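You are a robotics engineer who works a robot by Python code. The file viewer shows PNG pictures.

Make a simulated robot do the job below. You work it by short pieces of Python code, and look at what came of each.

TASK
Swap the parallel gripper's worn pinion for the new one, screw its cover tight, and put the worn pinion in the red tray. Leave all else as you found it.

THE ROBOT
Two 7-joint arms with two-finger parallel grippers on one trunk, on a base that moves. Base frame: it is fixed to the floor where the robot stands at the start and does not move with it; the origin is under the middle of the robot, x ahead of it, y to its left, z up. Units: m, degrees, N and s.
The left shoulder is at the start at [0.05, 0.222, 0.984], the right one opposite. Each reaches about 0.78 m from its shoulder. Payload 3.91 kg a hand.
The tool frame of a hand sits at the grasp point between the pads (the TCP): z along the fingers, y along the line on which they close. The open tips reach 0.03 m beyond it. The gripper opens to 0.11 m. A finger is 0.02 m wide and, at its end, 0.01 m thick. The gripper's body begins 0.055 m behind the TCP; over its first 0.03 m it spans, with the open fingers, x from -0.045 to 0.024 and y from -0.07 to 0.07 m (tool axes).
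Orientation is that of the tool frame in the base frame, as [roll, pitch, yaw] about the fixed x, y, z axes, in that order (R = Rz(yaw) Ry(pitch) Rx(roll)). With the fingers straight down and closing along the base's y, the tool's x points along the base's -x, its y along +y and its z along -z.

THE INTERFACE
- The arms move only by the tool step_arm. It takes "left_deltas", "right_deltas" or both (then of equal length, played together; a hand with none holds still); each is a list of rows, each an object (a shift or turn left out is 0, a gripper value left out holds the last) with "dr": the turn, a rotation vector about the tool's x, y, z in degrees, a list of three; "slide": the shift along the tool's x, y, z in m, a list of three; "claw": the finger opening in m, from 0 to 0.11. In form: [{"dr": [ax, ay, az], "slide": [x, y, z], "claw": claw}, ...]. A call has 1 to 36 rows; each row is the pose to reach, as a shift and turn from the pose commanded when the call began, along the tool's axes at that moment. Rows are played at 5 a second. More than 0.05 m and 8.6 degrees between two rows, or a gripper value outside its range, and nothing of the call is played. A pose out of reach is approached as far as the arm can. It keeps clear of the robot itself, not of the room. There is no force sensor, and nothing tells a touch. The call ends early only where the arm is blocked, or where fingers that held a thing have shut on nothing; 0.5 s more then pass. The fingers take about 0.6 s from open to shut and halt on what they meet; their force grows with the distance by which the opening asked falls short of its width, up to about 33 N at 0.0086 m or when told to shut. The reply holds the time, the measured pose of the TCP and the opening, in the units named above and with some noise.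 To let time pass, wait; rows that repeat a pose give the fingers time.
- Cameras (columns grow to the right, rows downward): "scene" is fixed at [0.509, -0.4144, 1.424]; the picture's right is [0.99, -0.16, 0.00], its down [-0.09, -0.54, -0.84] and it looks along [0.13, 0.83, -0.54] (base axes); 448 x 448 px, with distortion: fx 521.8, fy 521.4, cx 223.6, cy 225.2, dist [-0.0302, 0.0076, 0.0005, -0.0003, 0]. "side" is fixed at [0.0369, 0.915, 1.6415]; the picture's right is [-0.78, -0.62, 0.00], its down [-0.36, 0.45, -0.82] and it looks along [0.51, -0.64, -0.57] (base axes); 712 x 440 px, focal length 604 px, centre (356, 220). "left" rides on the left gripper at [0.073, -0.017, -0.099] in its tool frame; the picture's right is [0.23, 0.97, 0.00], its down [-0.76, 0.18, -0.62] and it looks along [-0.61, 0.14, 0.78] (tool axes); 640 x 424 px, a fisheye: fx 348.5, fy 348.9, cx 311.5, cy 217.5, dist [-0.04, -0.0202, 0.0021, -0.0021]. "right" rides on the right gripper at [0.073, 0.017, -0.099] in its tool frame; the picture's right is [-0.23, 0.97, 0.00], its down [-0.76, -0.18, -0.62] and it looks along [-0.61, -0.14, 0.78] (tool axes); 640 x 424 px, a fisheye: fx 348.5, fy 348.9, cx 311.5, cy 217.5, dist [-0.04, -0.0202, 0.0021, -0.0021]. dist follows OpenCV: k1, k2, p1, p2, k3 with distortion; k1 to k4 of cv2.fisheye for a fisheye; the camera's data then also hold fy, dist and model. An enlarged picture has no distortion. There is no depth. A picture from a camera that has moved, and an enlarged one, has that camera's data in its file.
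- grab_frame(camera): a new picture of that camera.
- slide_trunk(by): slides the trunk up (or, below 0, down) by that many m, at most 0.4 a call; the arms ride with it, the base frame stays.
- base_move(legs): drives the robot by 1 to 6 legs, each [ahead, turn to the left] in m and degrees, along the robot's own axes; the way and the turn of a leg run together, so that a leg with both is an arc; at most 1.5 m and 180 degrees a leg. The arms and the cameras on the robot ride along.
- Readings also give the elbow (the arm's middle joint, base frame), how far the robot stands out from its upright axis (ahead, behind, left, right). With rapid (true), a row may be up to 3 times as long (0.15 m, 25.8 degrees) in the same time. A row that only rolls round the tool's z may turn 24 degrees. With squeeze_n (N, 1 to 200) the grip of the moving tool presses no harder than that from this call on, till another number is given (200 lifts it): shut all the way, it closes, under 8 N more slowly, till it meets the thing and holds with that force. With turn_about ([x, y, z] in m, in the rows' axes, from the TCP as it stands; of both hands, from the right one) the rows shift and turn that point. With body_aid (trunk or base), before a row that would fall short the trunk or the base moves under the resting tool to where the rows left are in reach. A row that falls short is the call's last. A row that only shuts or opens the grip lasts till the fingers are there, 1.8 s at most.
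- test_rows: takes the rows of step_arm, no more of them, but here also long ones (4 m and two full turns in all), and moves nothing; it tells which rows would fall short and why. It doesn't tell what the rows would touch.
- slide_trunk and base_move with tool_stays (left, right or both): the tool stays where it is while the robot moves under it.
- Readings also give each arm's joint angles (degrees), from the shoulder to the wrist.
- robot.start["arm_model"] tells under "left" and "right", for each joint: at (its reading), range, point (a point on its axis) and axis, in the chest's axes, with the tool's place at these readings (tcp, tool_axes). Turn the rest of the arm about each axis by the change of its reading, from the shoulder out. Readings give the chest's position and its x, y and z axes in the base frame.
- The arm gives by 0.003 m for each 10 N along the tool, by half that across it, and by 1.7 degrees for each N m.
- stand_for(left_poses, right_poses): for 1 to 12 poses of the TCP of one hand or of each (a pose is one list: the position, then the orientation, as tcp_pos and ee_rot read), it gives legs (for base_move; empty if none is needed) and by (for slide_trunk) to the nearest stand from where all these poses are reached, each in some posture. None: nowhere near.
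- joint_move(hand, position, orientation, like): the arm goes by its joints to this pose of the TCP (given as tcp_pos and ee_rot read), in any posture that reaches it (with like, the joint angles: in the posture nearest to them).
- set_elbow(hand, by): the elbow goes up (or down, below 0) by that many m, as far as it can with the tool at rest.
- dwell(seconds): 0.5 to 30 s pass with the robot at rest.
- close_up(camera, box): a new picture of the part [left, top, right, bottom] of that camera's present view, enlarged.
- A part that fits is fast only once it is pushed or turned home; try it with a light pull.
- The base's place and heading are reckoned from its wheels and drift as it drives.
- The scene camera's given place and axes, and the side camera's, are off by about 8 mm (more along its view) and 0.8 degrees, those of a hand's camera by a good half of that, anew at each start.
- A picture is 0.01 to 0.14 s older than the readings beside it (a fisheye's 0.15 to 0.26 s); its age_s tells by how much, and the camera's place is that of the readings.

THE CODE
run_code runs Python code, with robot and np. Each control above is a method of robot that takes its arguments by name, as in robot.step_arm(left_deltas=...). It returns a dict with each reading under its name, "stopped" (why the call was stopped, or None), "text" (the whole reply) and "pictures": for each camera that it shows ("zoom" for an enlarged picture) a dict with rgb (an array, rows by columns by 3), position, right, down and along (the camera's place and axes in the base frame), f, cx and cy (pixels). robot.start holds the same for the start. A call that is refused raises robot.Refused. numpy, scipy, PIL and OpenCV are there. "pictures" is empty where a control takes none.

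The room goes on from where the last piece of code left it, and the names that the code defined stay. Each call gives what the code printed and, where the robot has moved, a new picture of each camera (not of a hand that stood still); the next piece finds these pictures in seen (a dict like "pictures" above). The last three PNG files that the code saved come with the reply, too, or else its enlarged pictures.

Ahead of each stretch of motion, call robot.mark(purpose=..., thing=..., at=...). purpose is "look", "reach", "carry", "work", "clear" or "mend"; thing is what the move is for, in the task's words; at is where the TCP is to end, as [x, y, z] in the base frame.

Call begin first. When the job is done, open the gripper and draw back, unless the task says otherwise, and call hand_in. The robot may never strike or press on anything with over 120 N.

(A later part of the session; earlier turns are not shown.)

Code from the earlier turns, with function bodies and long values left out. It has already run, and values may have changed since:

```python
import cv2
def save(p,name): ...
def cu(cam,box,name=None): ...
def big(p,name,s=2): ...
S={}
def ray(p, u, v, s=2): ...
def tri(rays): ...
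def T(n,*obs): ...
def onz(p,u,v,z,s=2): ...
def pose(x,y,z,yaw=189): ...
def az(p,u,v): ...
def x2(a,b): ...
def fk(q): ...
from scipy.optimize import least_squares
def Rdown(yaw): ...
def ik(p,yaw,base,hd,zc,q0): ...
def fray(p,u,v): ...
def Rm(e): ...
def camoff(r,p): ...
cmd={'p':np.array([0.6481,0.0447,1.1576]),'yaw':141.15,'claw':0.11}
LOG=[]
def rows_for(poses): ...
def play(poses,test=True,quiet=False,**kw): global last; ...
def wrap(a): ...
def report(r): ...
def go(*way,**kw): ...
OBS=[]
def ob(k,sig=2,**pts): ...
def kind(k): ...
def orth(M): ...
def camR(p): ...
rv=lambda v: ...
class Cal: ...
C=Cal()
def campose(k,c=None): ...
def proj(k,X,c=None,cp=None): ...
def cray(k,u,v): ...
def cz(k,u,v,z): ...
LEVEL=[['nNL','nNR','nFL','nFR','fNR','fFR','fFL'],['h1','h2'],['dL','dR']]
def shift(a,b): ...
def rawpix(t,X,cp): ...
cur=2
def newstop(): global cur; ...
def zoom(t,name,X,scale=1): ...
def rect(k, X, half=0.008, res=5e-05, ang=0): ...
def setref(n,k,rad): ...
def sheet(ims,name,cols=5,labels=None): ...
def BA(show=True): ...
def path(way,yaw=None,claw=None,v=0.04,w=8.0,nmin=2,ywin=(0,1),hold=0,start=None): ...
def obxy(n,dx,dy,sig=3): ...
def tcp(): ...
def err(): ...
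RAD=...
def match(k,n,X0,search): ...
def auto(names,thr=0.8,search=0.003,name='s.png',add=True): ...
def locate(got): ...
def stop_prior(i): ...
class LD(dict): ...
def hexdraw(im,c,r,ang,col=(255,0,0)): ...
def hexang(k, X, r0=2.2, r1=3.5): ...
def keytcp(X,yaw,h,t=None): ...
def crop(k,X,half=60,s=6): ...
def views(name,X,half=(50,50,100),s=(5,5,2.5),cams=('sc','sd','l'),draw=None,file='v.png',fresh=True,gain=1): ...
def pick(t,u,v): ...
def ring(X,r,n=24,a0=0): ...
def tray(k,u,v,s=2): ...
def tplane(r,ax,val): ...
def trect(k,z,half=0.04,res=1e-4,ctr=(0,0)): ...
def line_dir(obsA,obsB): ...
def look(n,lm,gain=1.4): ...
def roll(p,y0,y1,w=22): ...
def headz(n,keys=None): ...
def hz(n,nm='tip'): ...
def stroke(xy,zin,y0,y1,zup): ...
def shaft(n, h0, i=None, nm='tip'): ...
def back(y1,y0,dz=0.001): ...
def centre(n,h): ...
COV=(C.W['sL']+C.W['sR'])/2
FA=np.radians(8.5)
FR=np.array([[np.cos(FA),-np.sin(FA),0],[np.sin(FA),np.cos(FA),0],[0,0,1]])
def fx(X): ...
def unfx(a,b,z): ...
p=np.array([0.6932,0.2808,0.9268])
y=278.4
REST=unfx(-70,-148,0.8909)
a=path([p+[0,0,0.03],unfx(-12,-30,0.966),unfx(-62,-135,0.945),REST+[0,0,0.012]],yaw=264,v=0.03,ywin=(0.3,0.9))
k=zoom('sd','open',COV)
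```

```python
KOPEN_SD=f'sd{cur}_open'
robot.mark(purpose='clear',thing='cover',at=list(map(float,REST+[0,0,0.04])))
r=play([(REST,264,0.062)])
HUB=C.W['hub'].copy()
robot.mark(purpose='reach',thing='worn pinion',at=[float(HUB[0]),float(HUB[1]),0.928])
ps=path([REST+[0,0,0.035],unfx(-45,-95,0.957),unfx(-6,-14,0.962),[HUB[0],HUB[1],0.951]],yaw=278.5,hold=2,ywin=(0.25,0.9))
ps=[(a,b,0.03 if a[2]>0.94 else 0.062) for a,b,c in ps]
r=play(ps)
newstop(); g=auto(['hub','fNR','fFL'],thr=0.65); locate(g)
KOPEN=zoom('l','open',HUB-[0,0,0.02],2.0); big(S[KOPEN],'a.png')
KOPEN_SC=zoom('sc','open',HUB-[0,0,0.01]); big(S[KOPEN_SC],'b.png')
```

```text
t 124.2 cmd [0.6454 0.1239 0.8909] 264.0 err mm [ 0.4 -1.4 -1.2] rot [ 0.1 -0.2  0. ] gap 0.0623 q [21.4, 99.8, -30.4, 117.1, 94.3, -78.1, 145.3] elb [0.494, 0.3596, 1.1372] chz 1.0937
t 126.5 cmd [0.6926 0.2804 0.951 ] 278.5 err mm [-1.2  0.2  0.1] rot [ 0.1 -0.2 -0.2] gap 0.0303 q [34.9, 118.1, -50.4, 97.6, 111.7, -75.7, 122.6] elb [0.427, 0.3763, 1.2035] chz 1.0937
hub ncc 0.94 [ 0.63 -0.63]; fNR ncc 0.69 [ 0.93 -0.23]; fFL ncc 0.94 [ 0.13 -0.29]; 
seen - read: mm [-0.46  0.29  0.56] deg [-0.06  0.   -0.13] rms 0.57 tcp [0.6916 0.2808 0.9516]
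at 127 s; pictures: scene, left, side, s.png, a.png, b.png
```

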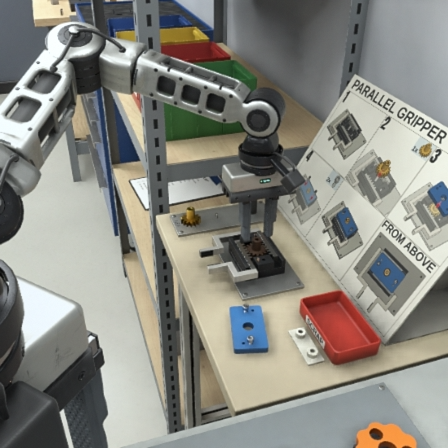

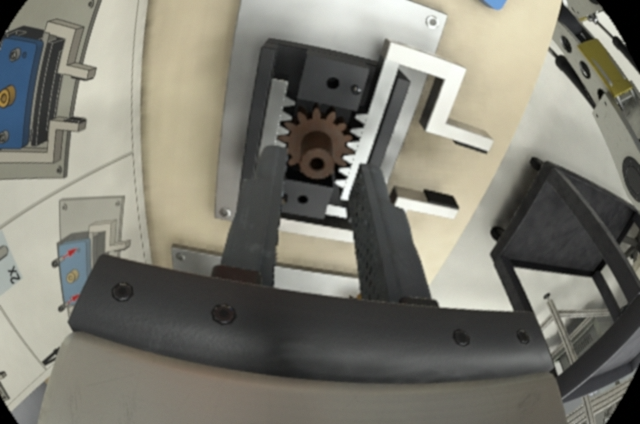

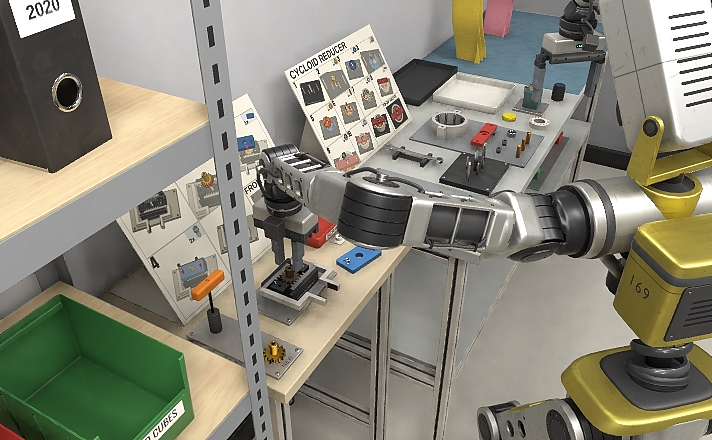

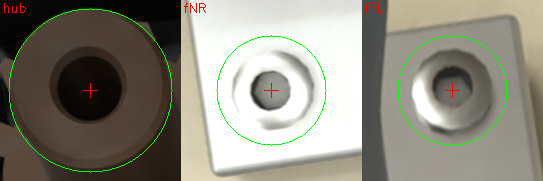

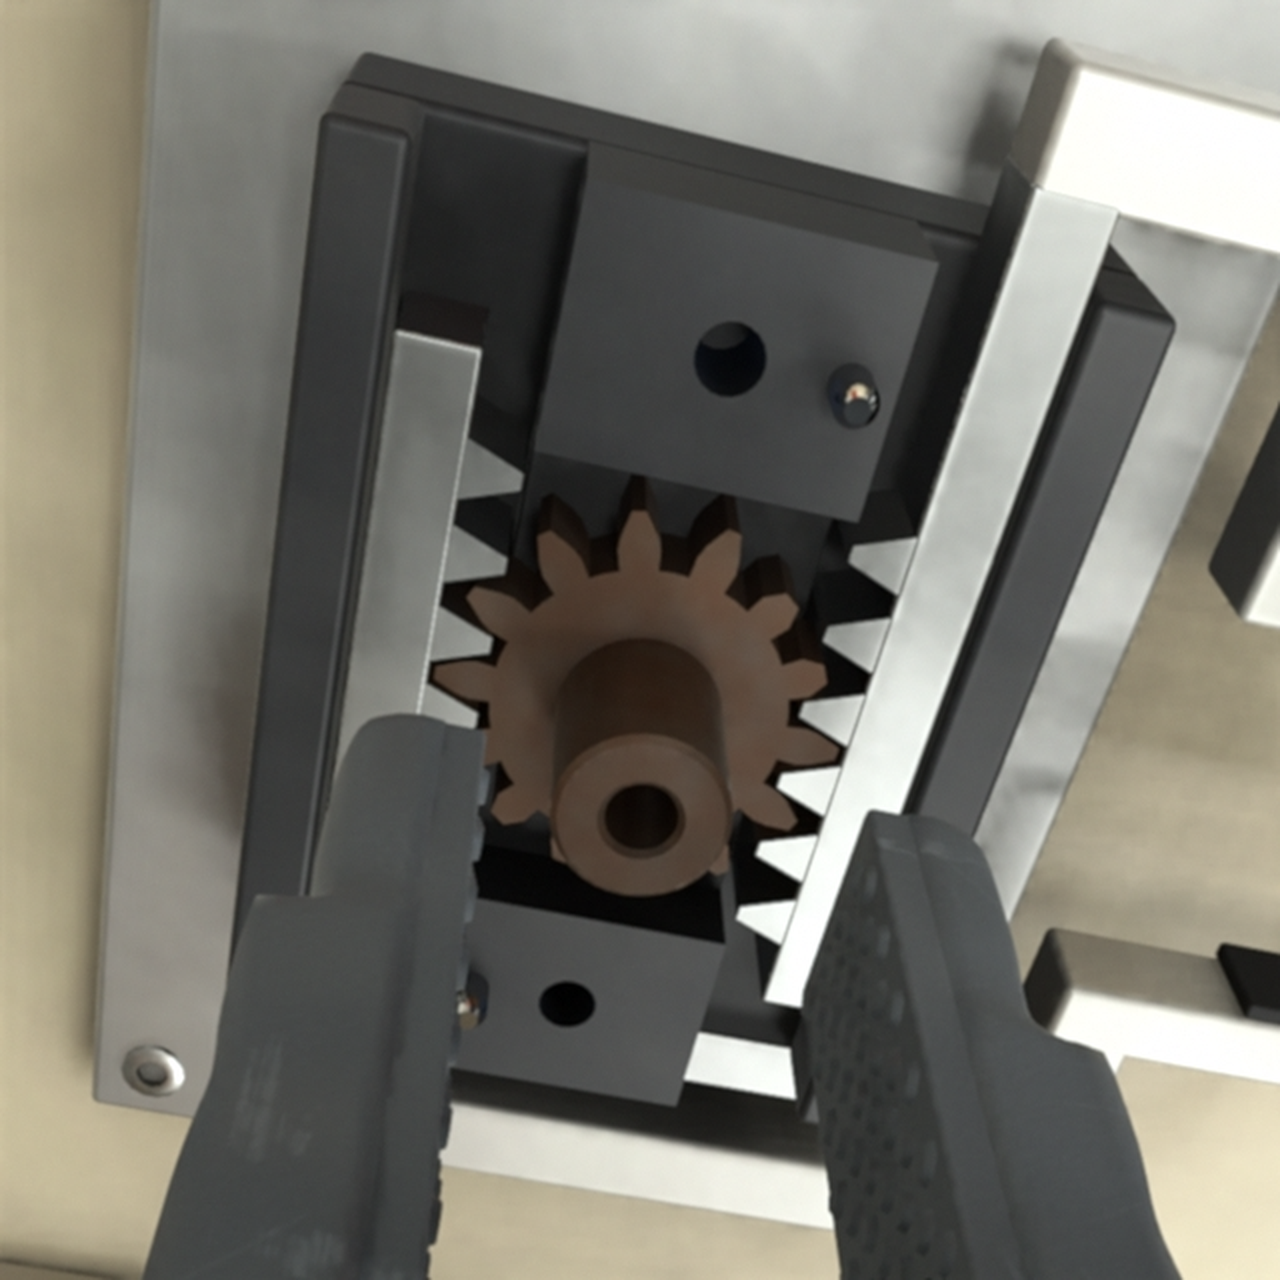

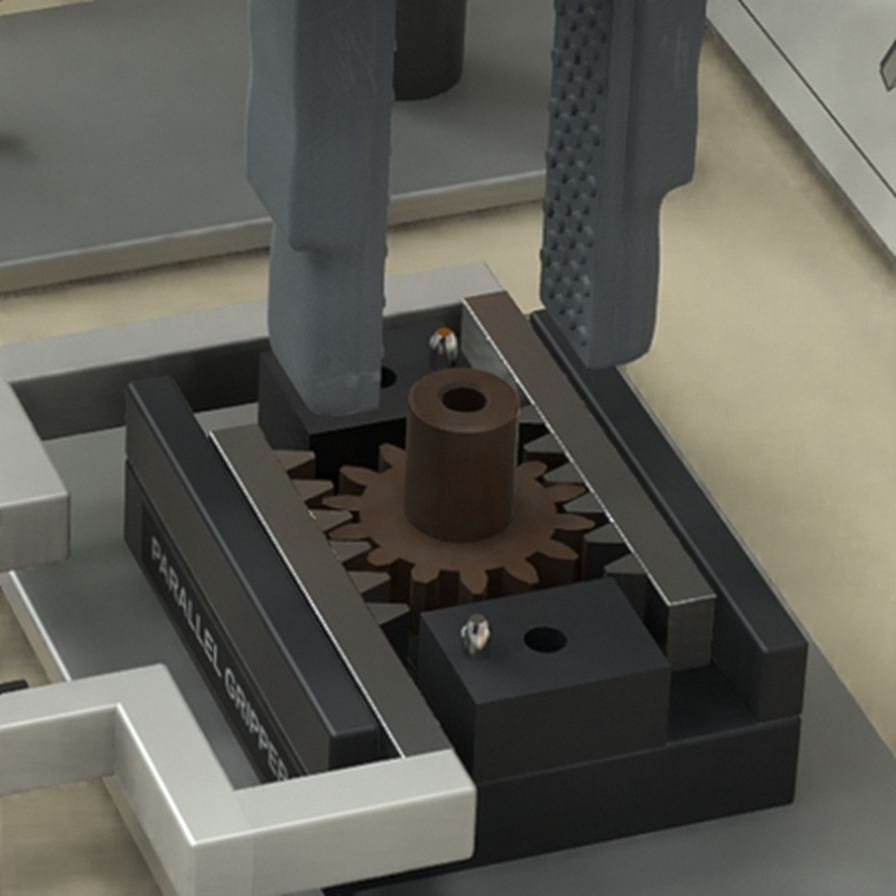

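```python
ob(KOPEN,2,tR=(730,358),tL=(567,1003)); ob(KOPEN_SC,2,tR=(545,639),Bp=(378,409),Ap=(591,372)); ob(KOPEN_SD,2,tR=(840,372),tL=(600,612),fFR=(760,282))
RAD.update(tR=0.005,tL=0.005); LEVEL.append(['tL','tR'])
OBS[:]=[o for o in OBS if not(o[1]=='hub' and (kind(o[0])[1] or 0)>=cur)]
BA(False)
for n in ['sL','sR','hub','tL','tR','dL','dR','new','kh']: print(n,C.W[n],fx(C.W[n]))
x,e=tri([cray(KOPEN,641,818),cray(KOPEN_SC,464,397),cray(KOPEN_SD,716,398)]); print('hub now',x,fx(x),e); HUB=x
AX=(C.W['tL']+C.W['tR'])/2; print('axis',AX,C.tool[cur][0])
def gearpic(k,X,ph,N=14,half=0.03,res=1e-4,gain=1.5):
    im=rect(k,X,half,res,8.5); im=(255*(im/255.)**(1/gain)).astype(np.uint8); c=im.shape[0]//2
    for j in range(N):
        a=np.radians(ph+j*360/N); cv2.line(im,(int(round(c+0.015/res*np.cos(a))),int(round(c-0.015/res*np.sin(a)))),(int(round(c+0.02/res*np.cos(a))),int(round(c-0.02/res*np.sin(a)))),(255,0,0),1)
    cv2.drawMarker(im,(c,c),(255,0,0),0,14,1); return im
NEWG=C.W['new']-[0,0,0.020]
sheet([gearpic(KOPEN,[HUB[0],HUB[1],0.8935],0),gearpic(KOPEN_SD,[HUB[0],HUB[1],0.8935],0),gearpic('l3_new',NEWG,0),gearpic('l5_new',NEWG,0)],'s.png',2)
```

```text
rms 0.3671717920955539
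he [ 0.0772 -0.0209 -0.1003] [-0.3 -1.5  8.1] +- [0.3 0.3 0.6 1.  1.3 1.3] fg [ 0.0097  0.0007  0.03   -0.0001  0.    ]
stop 35 [-0.1  0.1  0.4 -0.6  0.8 -2.1] vs cmd [-0.7  0.2  0.4] [-0.13 -0.02 -0.22]
tip [-0.0004 -0.0006  0.0951]
sL [0.6879 0.3141 0.9106] [  0.1524  33.9035 910.6047]
sR [0.6977 0.2468 0.9107] [ -0.0501 -34.1474 910.656 ]
hub [0.6928 0.2805 0.9133] [  0.0323  -0.1099 913.2643]
tL [0.6878 0.314  0.8949] [  0.0627  33.8153 894.8774]
tR [0.6979 0.2468 0.8949] [  0.0648 -34.1777 894.8768]
dL [0.6983 0.3156 0.905 ] [ 10.6383  33.8037 905.0042]
dR [0.6873 0.2453 0.9049] [-10.5485 -34.0912 904.9195]
new [0.5951 0.4282 0.8947] [-74.724  160.3808 894.6576]
kh [0.721  0.4467 0.9087] [ 52.5356 160.1049 908.6947]
hub now [0.6928 0.2804 0.9138] [  0.0517  -0.1848 913.7759] [0.00010513300272691139, 0.00011881085188791058, 8.502056239193593e-05]
axis [0.6928 0.2804 0.8949] [0.6919 0.2807 0.9514]
at 127 s; pictures: s.png
```

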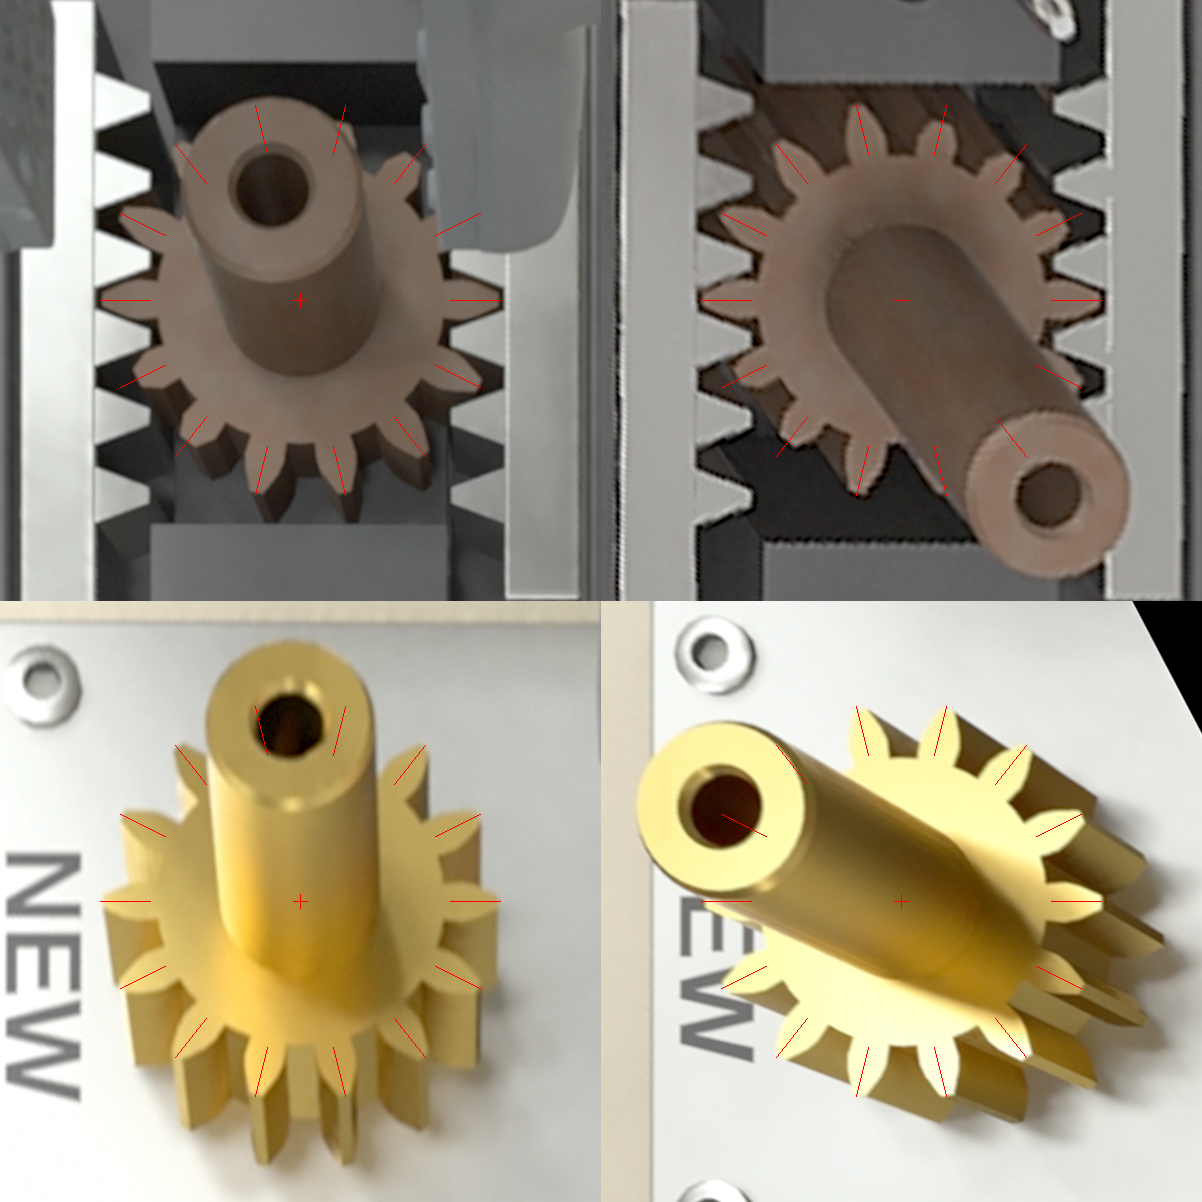

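```python
p=np.array([0.6934,0.2802,0.928]); y=278.5
robot.mark(purpose='reach',thing='worn pinion',at=list(map(float,p)))
r=play(path([p],v=0.012,claw=0.024)+[(p,y,0.024),(p,y,0.0)])
robot.mark(purpose='carry',thing='worn pinion',at=list(map(float,p+[0,0,0.036])))
r=play([(p+[0,0,h],y,None) for h in (0.001,0.004,0.009,0.016,0.024,0.031,0.036)])
newstop(); k=zoom('sc','open',HUB); big(S[k],'a.png'); k=zoom('sd','open',HUB-[0,0,0.005]); big(S[k],'b.png')
```

```text
t 127.8 cmd [0.6934 0.2802 0.928 ] 278.5 err mm [-0.7 -0.5  0.3] rot [-0.1 -0.2  0.2] gap 0.0151 q [34.1, 116.3, -52.9, 97.8, 110.3, -72.4, 123.7] elb [0.432, 0.3816, 1.1998] chz 1.0937
t 129.6 cmd [0.6934 0.2802 0.964 ] 278.5 err mm [-0.4  1.3  0.3] rot [ 0.  -0.2  0.2] gap 0.0151 q [34.7, 118.3, -48.2, 96.8, 112.2, -78.0, 122.9] elb [0.4282, 0.3792, 1.2067] chz 1.0937
at 130 s; pictures: scene, left, side, a.png, b.png
```

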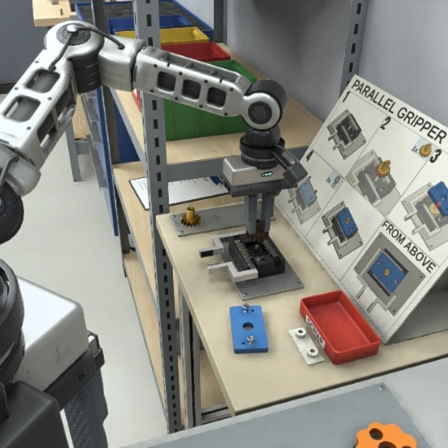

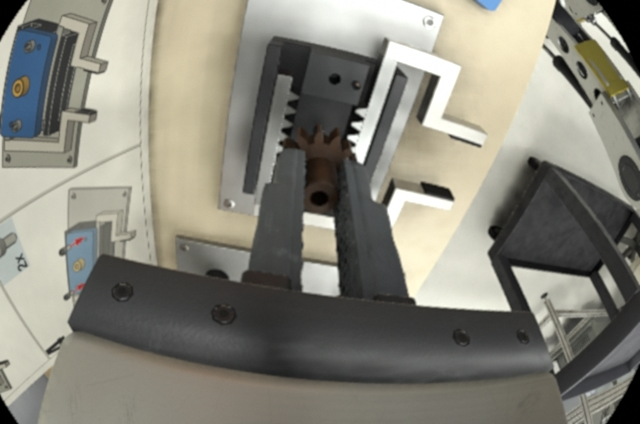

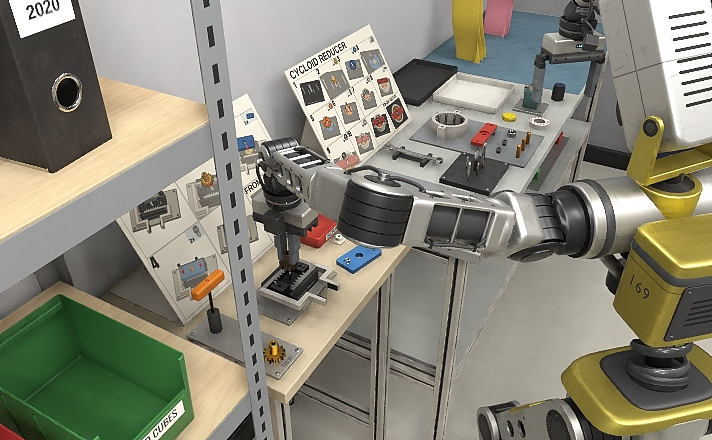

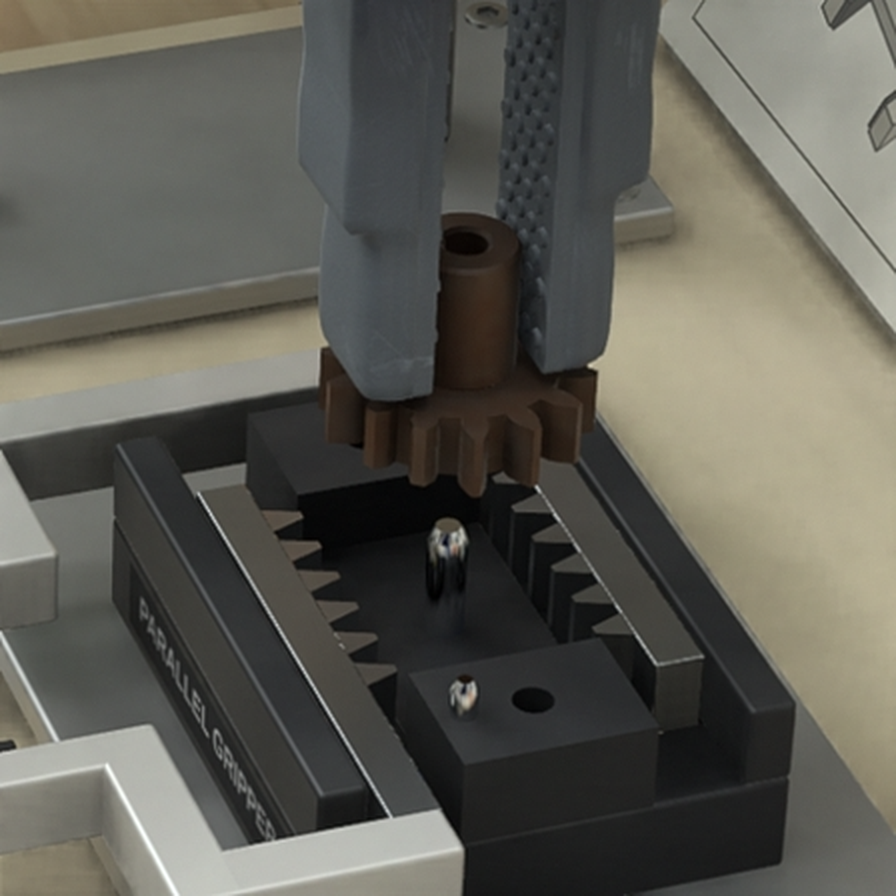

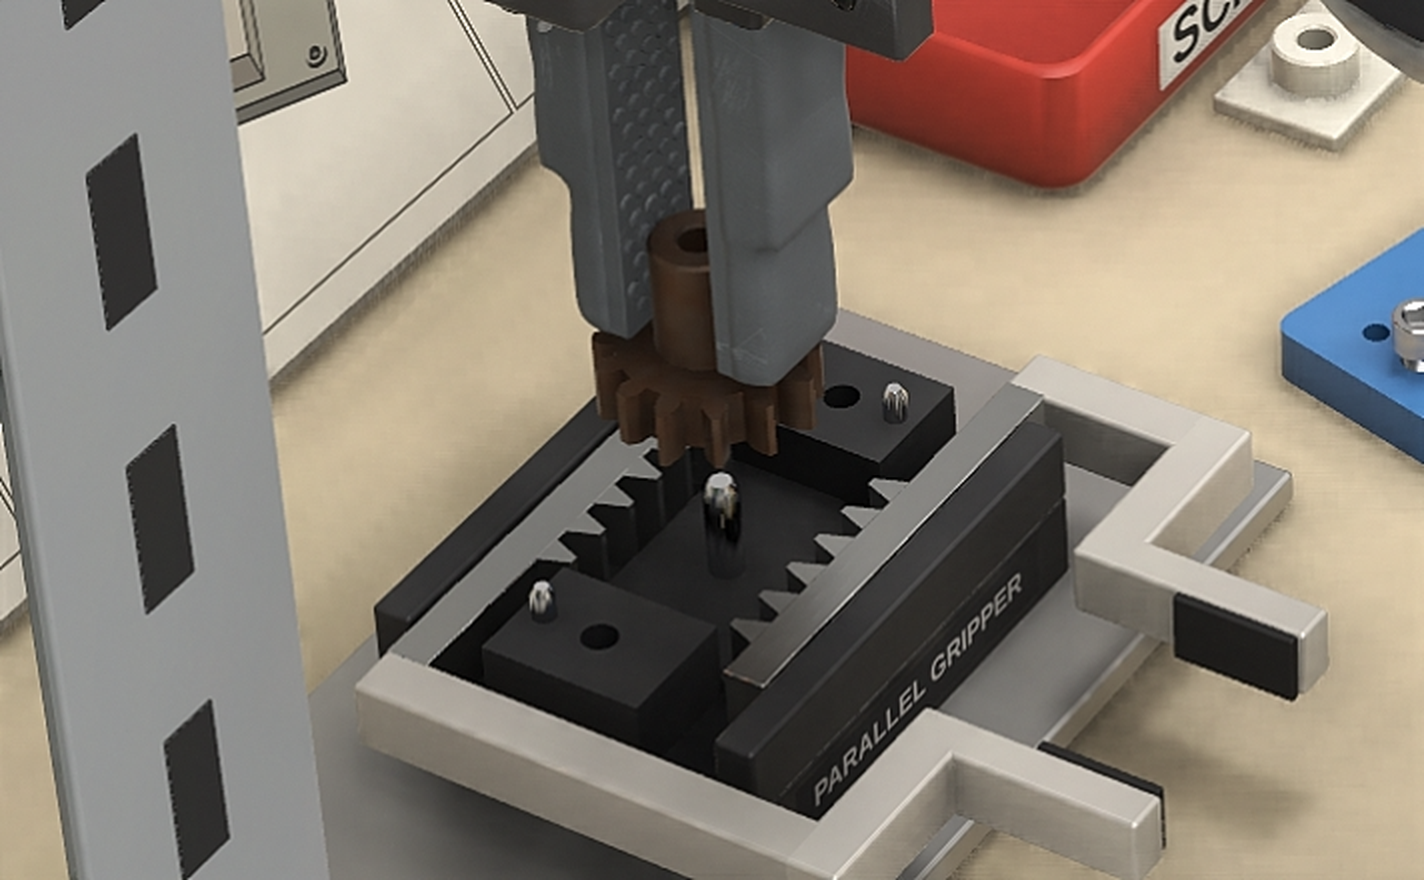

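```python
KEMPTY=(f'sc{cur}_open',f'sd{cur}_open')
PIN,e=tri([cray(KEMPTY[0],448,524),cray(KEMPTY[1],720,479)]); print('pin',PIN,e)
print('dowel',tri([cray(KEMPTY[0],464,678),cray(KEMPTY[1],895,387)]))
TR=unfx(56,-190,0.9058); print(TR)
robot.mark(purpose='carry',thing='worn pinion to the red tray',at=list(map(float,TR)))
a=path([unfx(28,-95,0.967),unfx(54,-184,0.952),TR+[0,0,0.008]],yaw=270,v=0.035)
r=play(a+[(TR+[0,0,h],270,None) for h in (0.003,0.0005,0,0)])
newstop(); k=zoom('sc','tray',TR-[0,0,0.03],1.2); big(S[k],'a.png')
```

```text
pin [0.6928 0.2805 0.9021] [1.2647691568056068e-05, 1.264769156823422e-05]
dowel (array([0.6871, 0.2452, 0.9011]), [6.222708788035039e-05, 6.222708788050951e-05])
[0.7762 0.101  0.9058]
t 133.0 cmd [0.7762 0.101  0.9058] 270.0 err mm [ 1.9 -1.2  0.1] rot [0.  0.  0.1] gap 0.0151 q [51.2, 67.9, -35.7, 80.7, 73.2, -104.6, 133.1] elb [0.5601, 0.2775, 1.0261] chz 1.0933
at 133 s; pictures: scene, left, side, a.png
```

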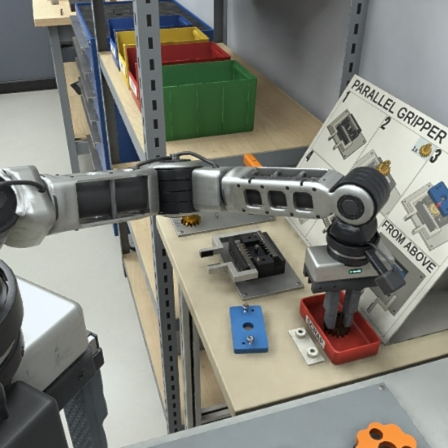

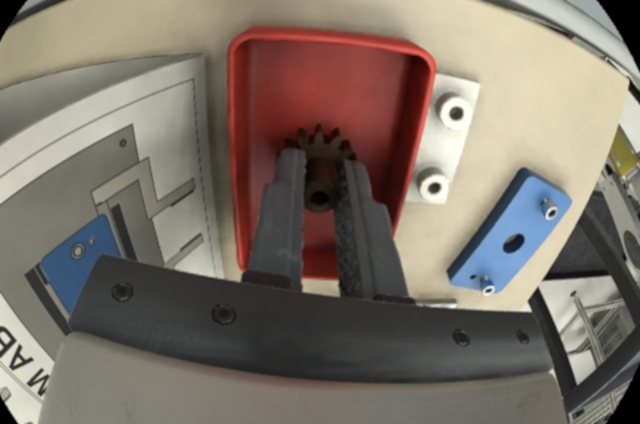

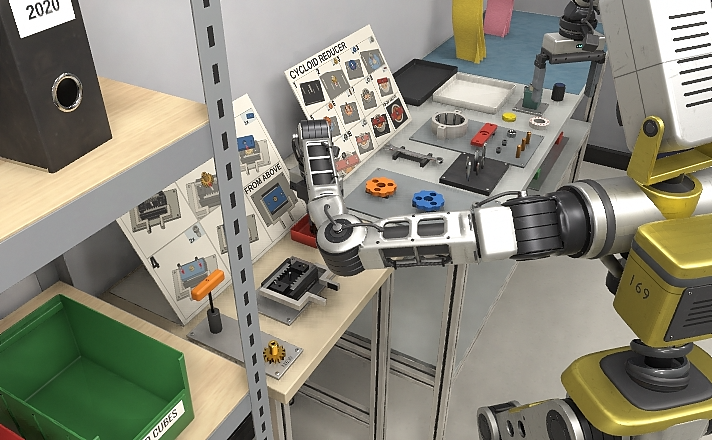

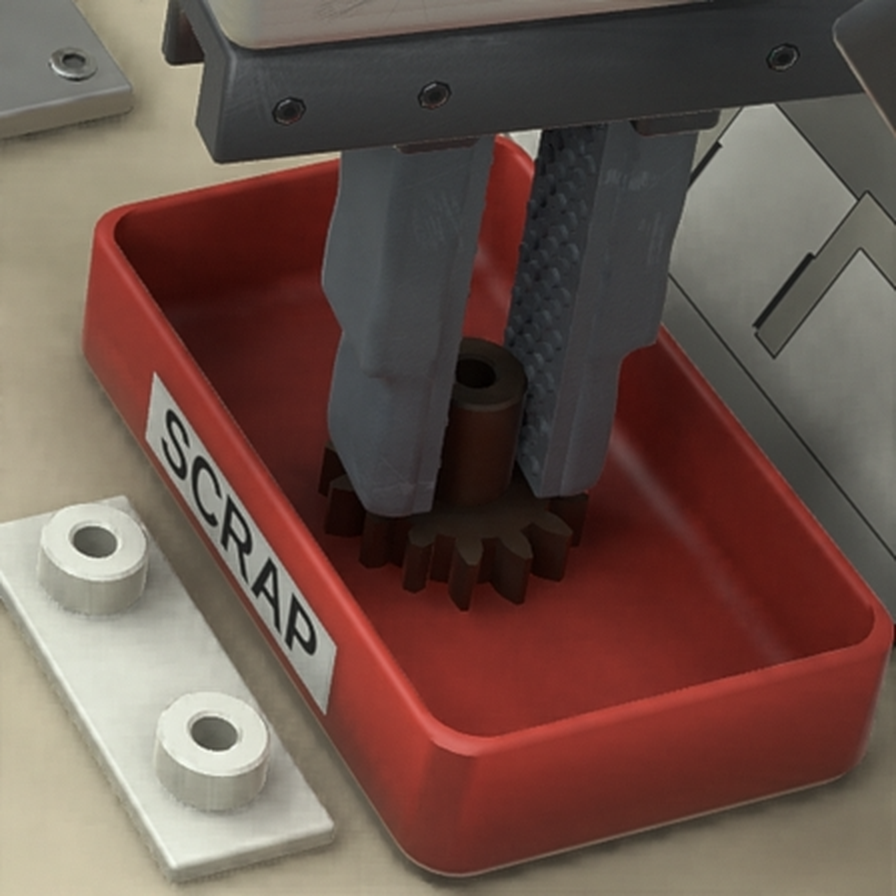

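```python
robot.mark(purpose='clear',thing='worn pinion',at=list(map(float,TR+[0,0,0.04])))
r=play([(TR,270,0.03)])
NEW=C.W['new'].copy()
robot.mark(purpose='reach',thing='new pinion',at=[float(NEW[0]),float(NEW[1]),0.909])
r=go(TR+[0,0,0.04],unfx(25,-100,0.98),unfx(-50,90,0.978),unfx(-73,154,0.955),[NEW[0],NEW[1],0.932],yaw=278.5,hold=2,ywin=(0.2,0.8),v=0.045)
newstop(); g=auto(['new','nNR','nNL','nFR','nFL'],thr=0.7); locate(g)
k=zoom('l','newg',NEW-[0,0,0.01],1.3)
sheet([gearpic(k,NEWG,0,gain=1)],'a.png')
```

```text
t 133.6 cmd [0.7762 0.101  0.9058] 270.0 err mm [ 1.4 -0.9 -0.3] rot [0.  0.  0.1] gap 0.0299 q [51.0, 68.1, -35.6, 81.0, 73.3, -104.5, 133.2] elb [0.5608, 0.2772, 1.0292] chz 1.0933
t 137.9 cmd [0.5951 0.4282 0.932 ] 278.5 err mm [ 0.3  0.6 -0.3] rot [ 0.1 -0.1  0. ] gap 0.0299 q [63.1, 134.9, -82.0, 98.3, 107.3, -76.0, 100.0] elb [0.3144, 0.4175, 1.1832] chz 1.0935
new ncc 0.83 [0.67 0.13]; nNR ncc 0.82 [0.69 0.28]; nNL ncc 0.23 [0.17 0.14]; nFR ncc 0.79 [ 0.32 -0.19]; nFL ncc 0.61 [-3. -3.]; 
seen - read: mm [-0.61 -0.29  0.27] deg [-0.    0.    0.04] rms 0.23 tcp [0.5947 0.4282 0.9321]
at 138 s; pictures: scene, left, side, s.png, a.png
```

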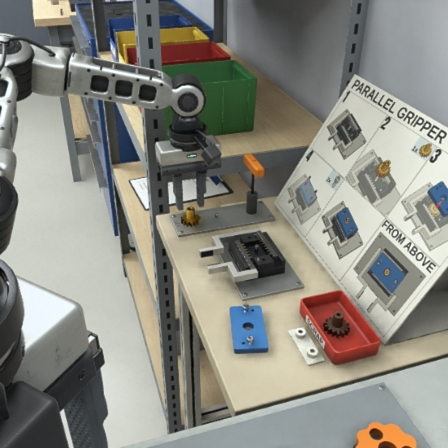

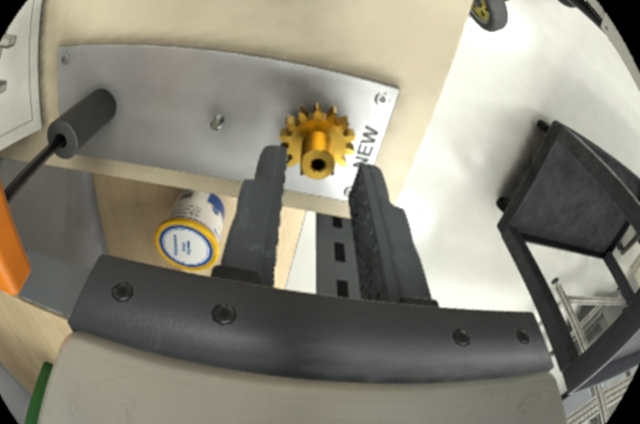

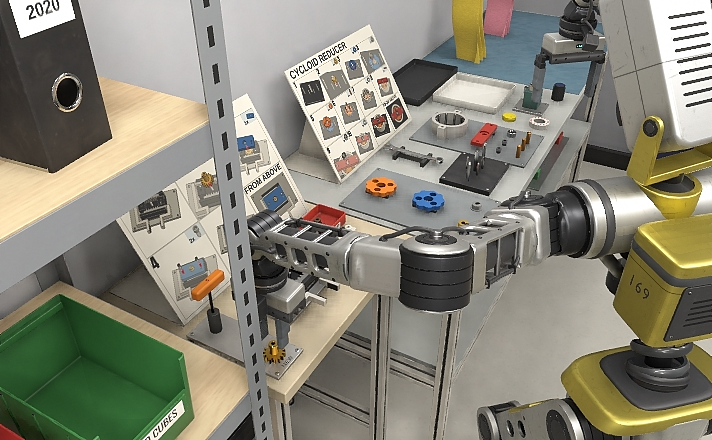

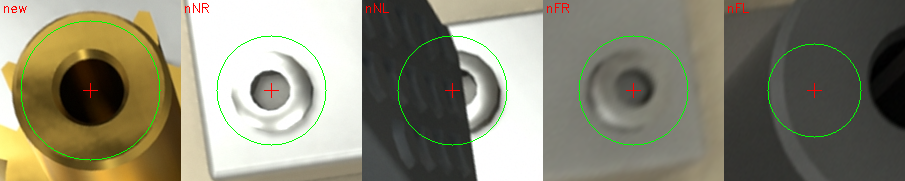

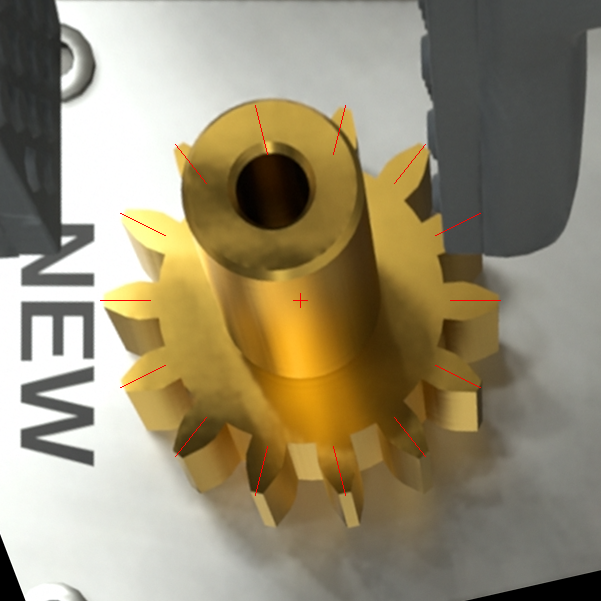

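```python
p=np.array([0.5954,0.4282,0.9088]); y=278.5
robot.mark(purpose='reach',thing='new pinion',at=list(map(float,p)))
r=play(path([p],v=0.012,claw=0.024)+[(p,y,0.024),(p,y,0.0)])
assert 0.013<r['left_finger_gap']<0.017
robot.mark(purpose='carry',thing='new pinion',at=[float(PIN[0]),float(PIN[1]),0.928])
a=[(p+[0,0,h],y,None) for h in (0.002,0.007,0.016)]
a+=path([p+[0.002,-0.003,0.04],unfx(-45,95,0.972),unfx(-6,14,0.965),[PIN[0]+0.0003,PIN[1],0.9485]],start=a[-1][:2],v=0.035,hold=2)
r=play(a)
newstop(); g=auto(['tR','fNR','fFL'],thr=0.7,name=None); locate(g)
k=zoom('l','pin',PIN+[0,0,0.012],1.8); big(S[k],'a.png')
k=zoom('sc','pin',PIN+[0,0,0.008]); big(S[k],'b.png'); k=zoom('sd','pin',PIN+[0,0,0.008]); big(S[k],'c.png')
```

```text
t 139.2 cmd [0.5954 0.4282 0.9088] 278.5 err mm [1.1 0.3 0.2] rot [ 0.2 -0.1  0. ] gap 0.0153 q [65.1, 133.5, -86.3, 98.4, 105.1, -73.2, 100.7] elb [0.317, 0.4194, 1.1742] chz 1.095
t 142.5 cmd [0.6931 0.2805 0.9485] 278.5 err mm [ 3.  -0.8 -0.2] rot [ 0.2 -0.1  0. ] gap 0.0153 q [51.0, 112.2, -57.4, 97.1, 103.0, -84.0, 125.8] elb [0.4299, 0.394, 1.1613] chz 1.0923
tR ncc 0.99 [-0.6  -0.72]; fNR ncc 0.95 [-0.57 -0.75]; fFL ncc 1.00 [-0.49 -1.02]; 
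seen - read: mm [0.57 0.69 0.16] deg [ 0.03 -0.    0.03] rms 0.25 tcp [0.6952 0.2808 0.9486]
at 143 s; pictures: scene, left, side, a.png, b.png, c.png
```

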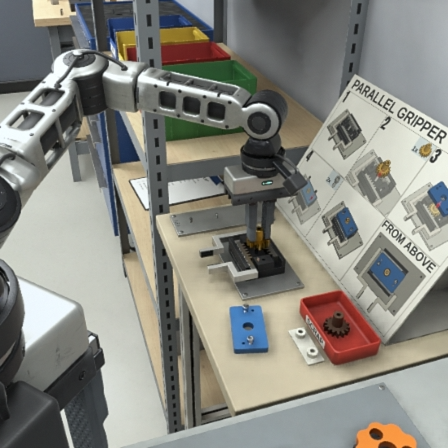

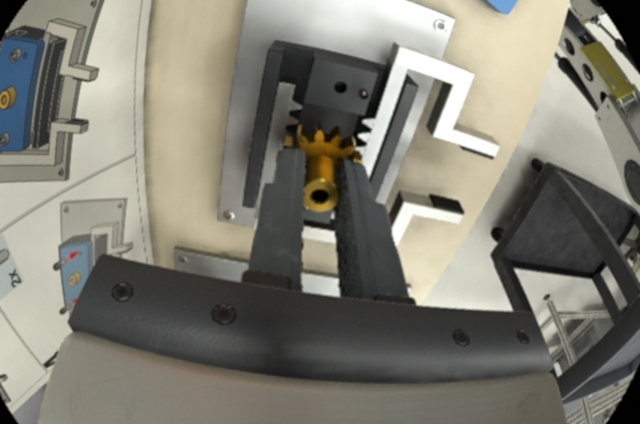

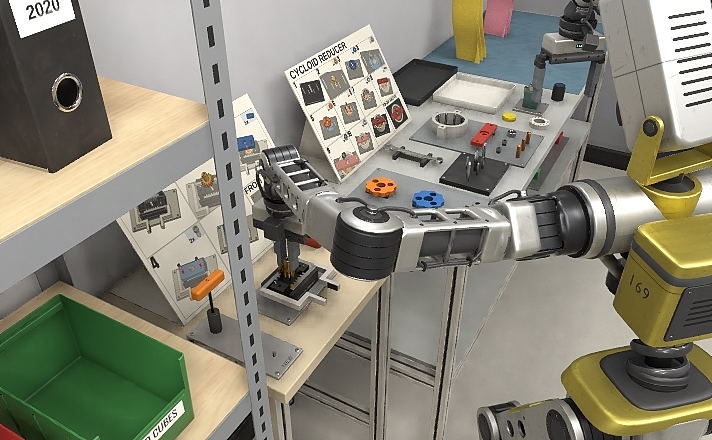

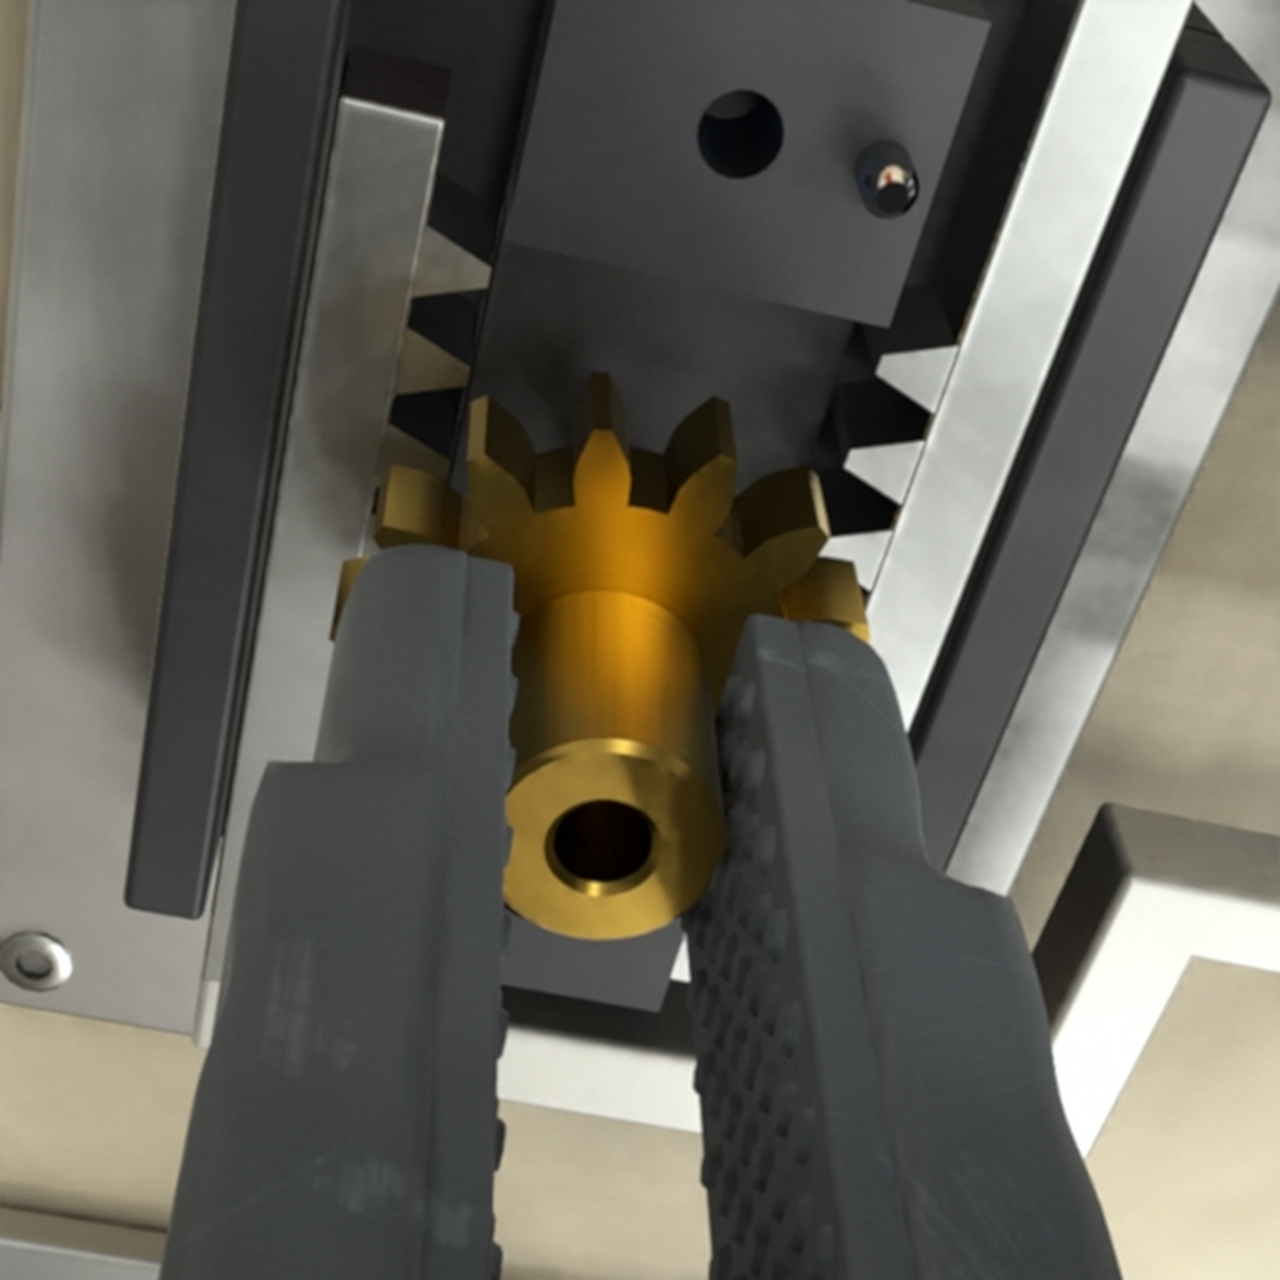

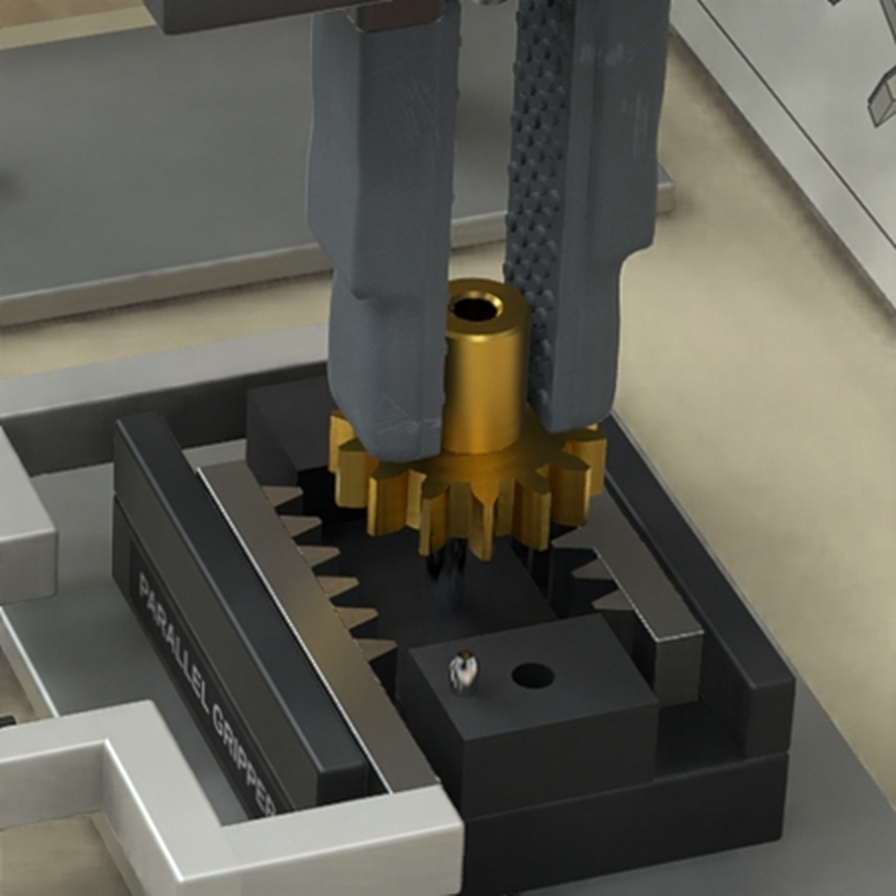

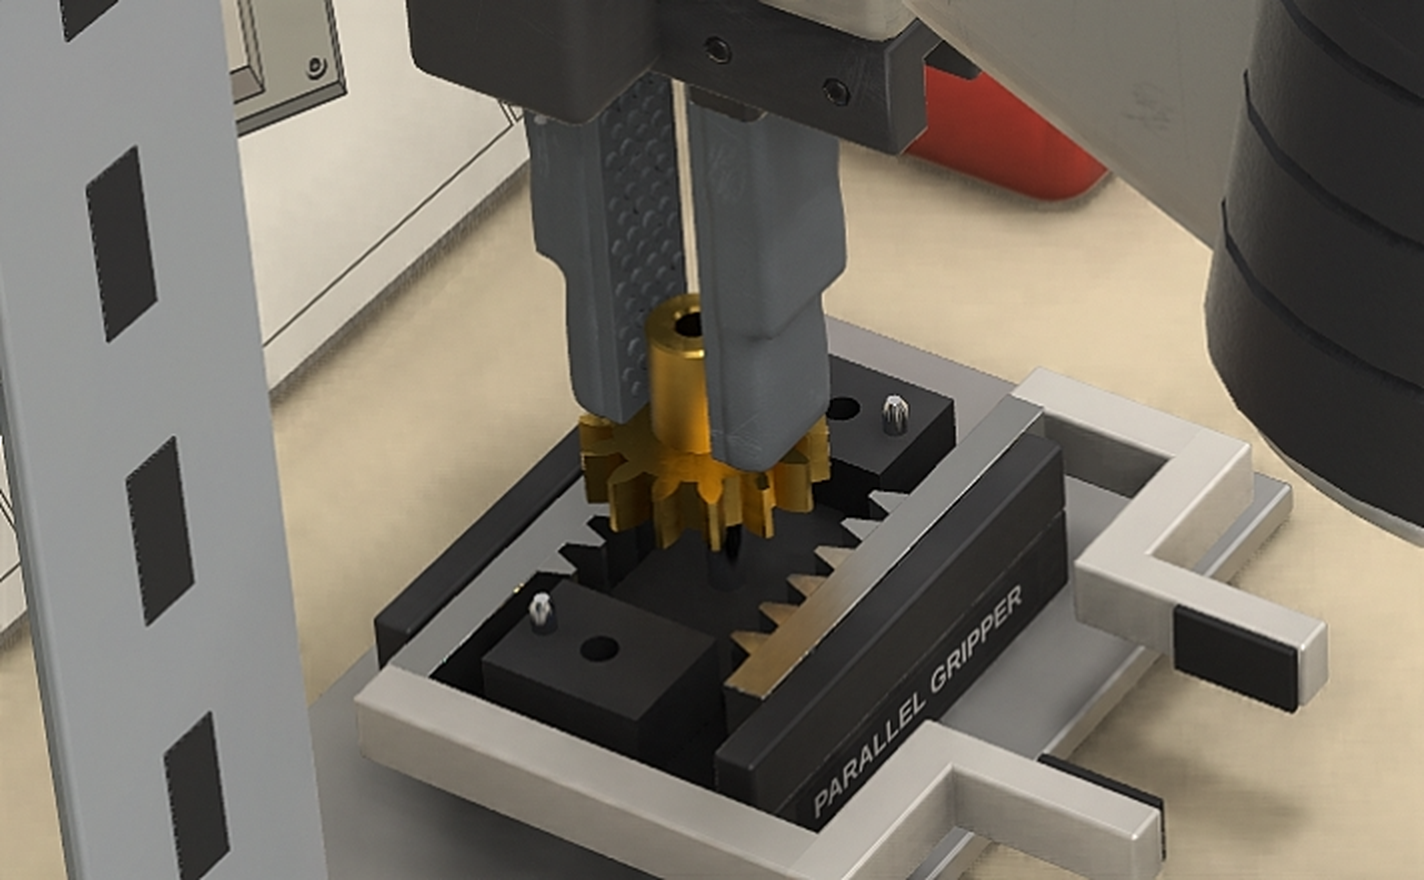

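```python
k=f'l{cur}_pin'
x,e=tri([cray(k,603,846),cray(f'sc{cur}_pin',475,307),cray(f'sd{cur}_pin',695,323)]); print(x,(x-PIN)*1e3,e)
print([ (l[2]['chest position'],l[2]['chest axes'][0]) for l in LOG[-6:]])
def fitpin(obs,x0):
    # obs: (key,u,v,point in the pinion's frame; origin at the bottom centre, x along the fixture's x)
    def f(a):
        R=rv(a[3:])@FR; return np.ravel([proj(k,x0+a[:3]*1e-3+R@np.array(q))-(u,v) for k,u,v,q in obs])
    s=least_squares(f,np.zeros(6)); print('bottom - pin',np.round((x0+s.x[:3]*1e-3-PIN)*1e3,2),'rot',np.round(np.degrees(s.x[3:]),2),'res',np.round(s.fun,0)); return x0+s.x[:3]*1e-3,np.degrees(s.x[3:])
tooth=lambda j,z,r=0.0197:[r*np.cos(np.radians(j*360/14)),r*np.sin(np.radians(j*360/14)),z]
sc,sd=f'sc{cur}_pin',f'sd{cur}_pin'
b,ro=fitpin([(k,603,846,[0,0,.03]),(sc,475,307,[0,0,.03]),(sd,695,323,[0,0,.03]),(k,601,430,tooth(-3,.01)),(k,600,373,tooth(-3,0)),(k,724,458,tooth(-4,.01)),(k,721,400,tooth(-4,0)),(k,477,459,tooth(-2,.01)),(k,826,532,tooth(-5,.01)),(sc,485,558,tooth(-4,0)),(sc,424,554,tooth(-5,0)),(sd,716,549,tooth(5,0))],x-[0,0,0.03])
```

```text
[0.6952 0.2809 0.9353] [ 2.3748  0.3695 33.1924] [0.00022429211551738872, 0.000198538308350511, 0.00012977283363596007]
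[([0.1272, -0.0087, 1.0937], [0.7779, -0.6284, 0.0]), ([0.1271, -0.0087, 1.0933], [0.7779, -0.6284, 0.0001]), ([0.1272, -0.0087, 1.0933], [0.7779, -0.6284, 0.0]), ([0.1272, -0.0087, 1.0935], [0.7779, -0.6284, 0.0]), ([0.1283, -0.0091, 1.095], [0.7779, -0.6284, 0.0]), ([0.1286, -0.0091, 1.0923], [0.7779, -0.6284, 0.0])]
bottom - pin [2.1  0.61 3.31] rot [0.38 0.55 0.44] res [ 0. -2. -1. -2. -1. -1.  0.  1. -0. -0.  4. -0. -1. -2. -2.  0. -2. -0.
 -1. -0. -2. -2.  0.  1.]
at 143 s; pictures: none, as the robot has not moved
```

```python
p=cmd['p']+[-0.00215,-0.00055,0]; y=278.1
robot.mark(purpose='work',thing='new pinion onto its pin',at=list(map(float,p-[0,0,0.0216])))
r=play([(p-[0,0,h],y,None) for h in (0.0003,0.002,0.005,0.008,0.0105,0.0112,0.0112)])
newstop(); g=auto(['tR','fNR','fFL'],thr=0.7,name=None); locate(g)
views('pin',[PIN[0],PIN[1],0.903],half=(110,110,300),s=(3,3,1.1),cams=('sc','sd'),gain=1.5,draw=ring([PIN[0],PIN[1],0.9241],0.008))
```

```text
t 144.0 cmd [0.6909 0.28   0.9373] 278.1 err mm [1.  0.3 1. ] rot [ 0.6  0.  -0.1] gap 0.0153 q [51.0, 112.7, -59.4, 98.5, 102.8, -81.5, 125.8] elb [0.4292, 0.3945, 1.163] chz 1.0923
tR ncc 0.99 [-0.94 -0.21]; fNR ncc 0.99 [-0.9  -0.09]; fFL ncc 0.99 [-0.99 -0.97]; 
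seen - read: mm [1.01 0.05 0.67] deg [ 0.05 -0.02  0.03] rms 0.36 tcp [0.6924 0.2802 0.9385]
at 144 s; pictures: scene, left, side, v.png
```

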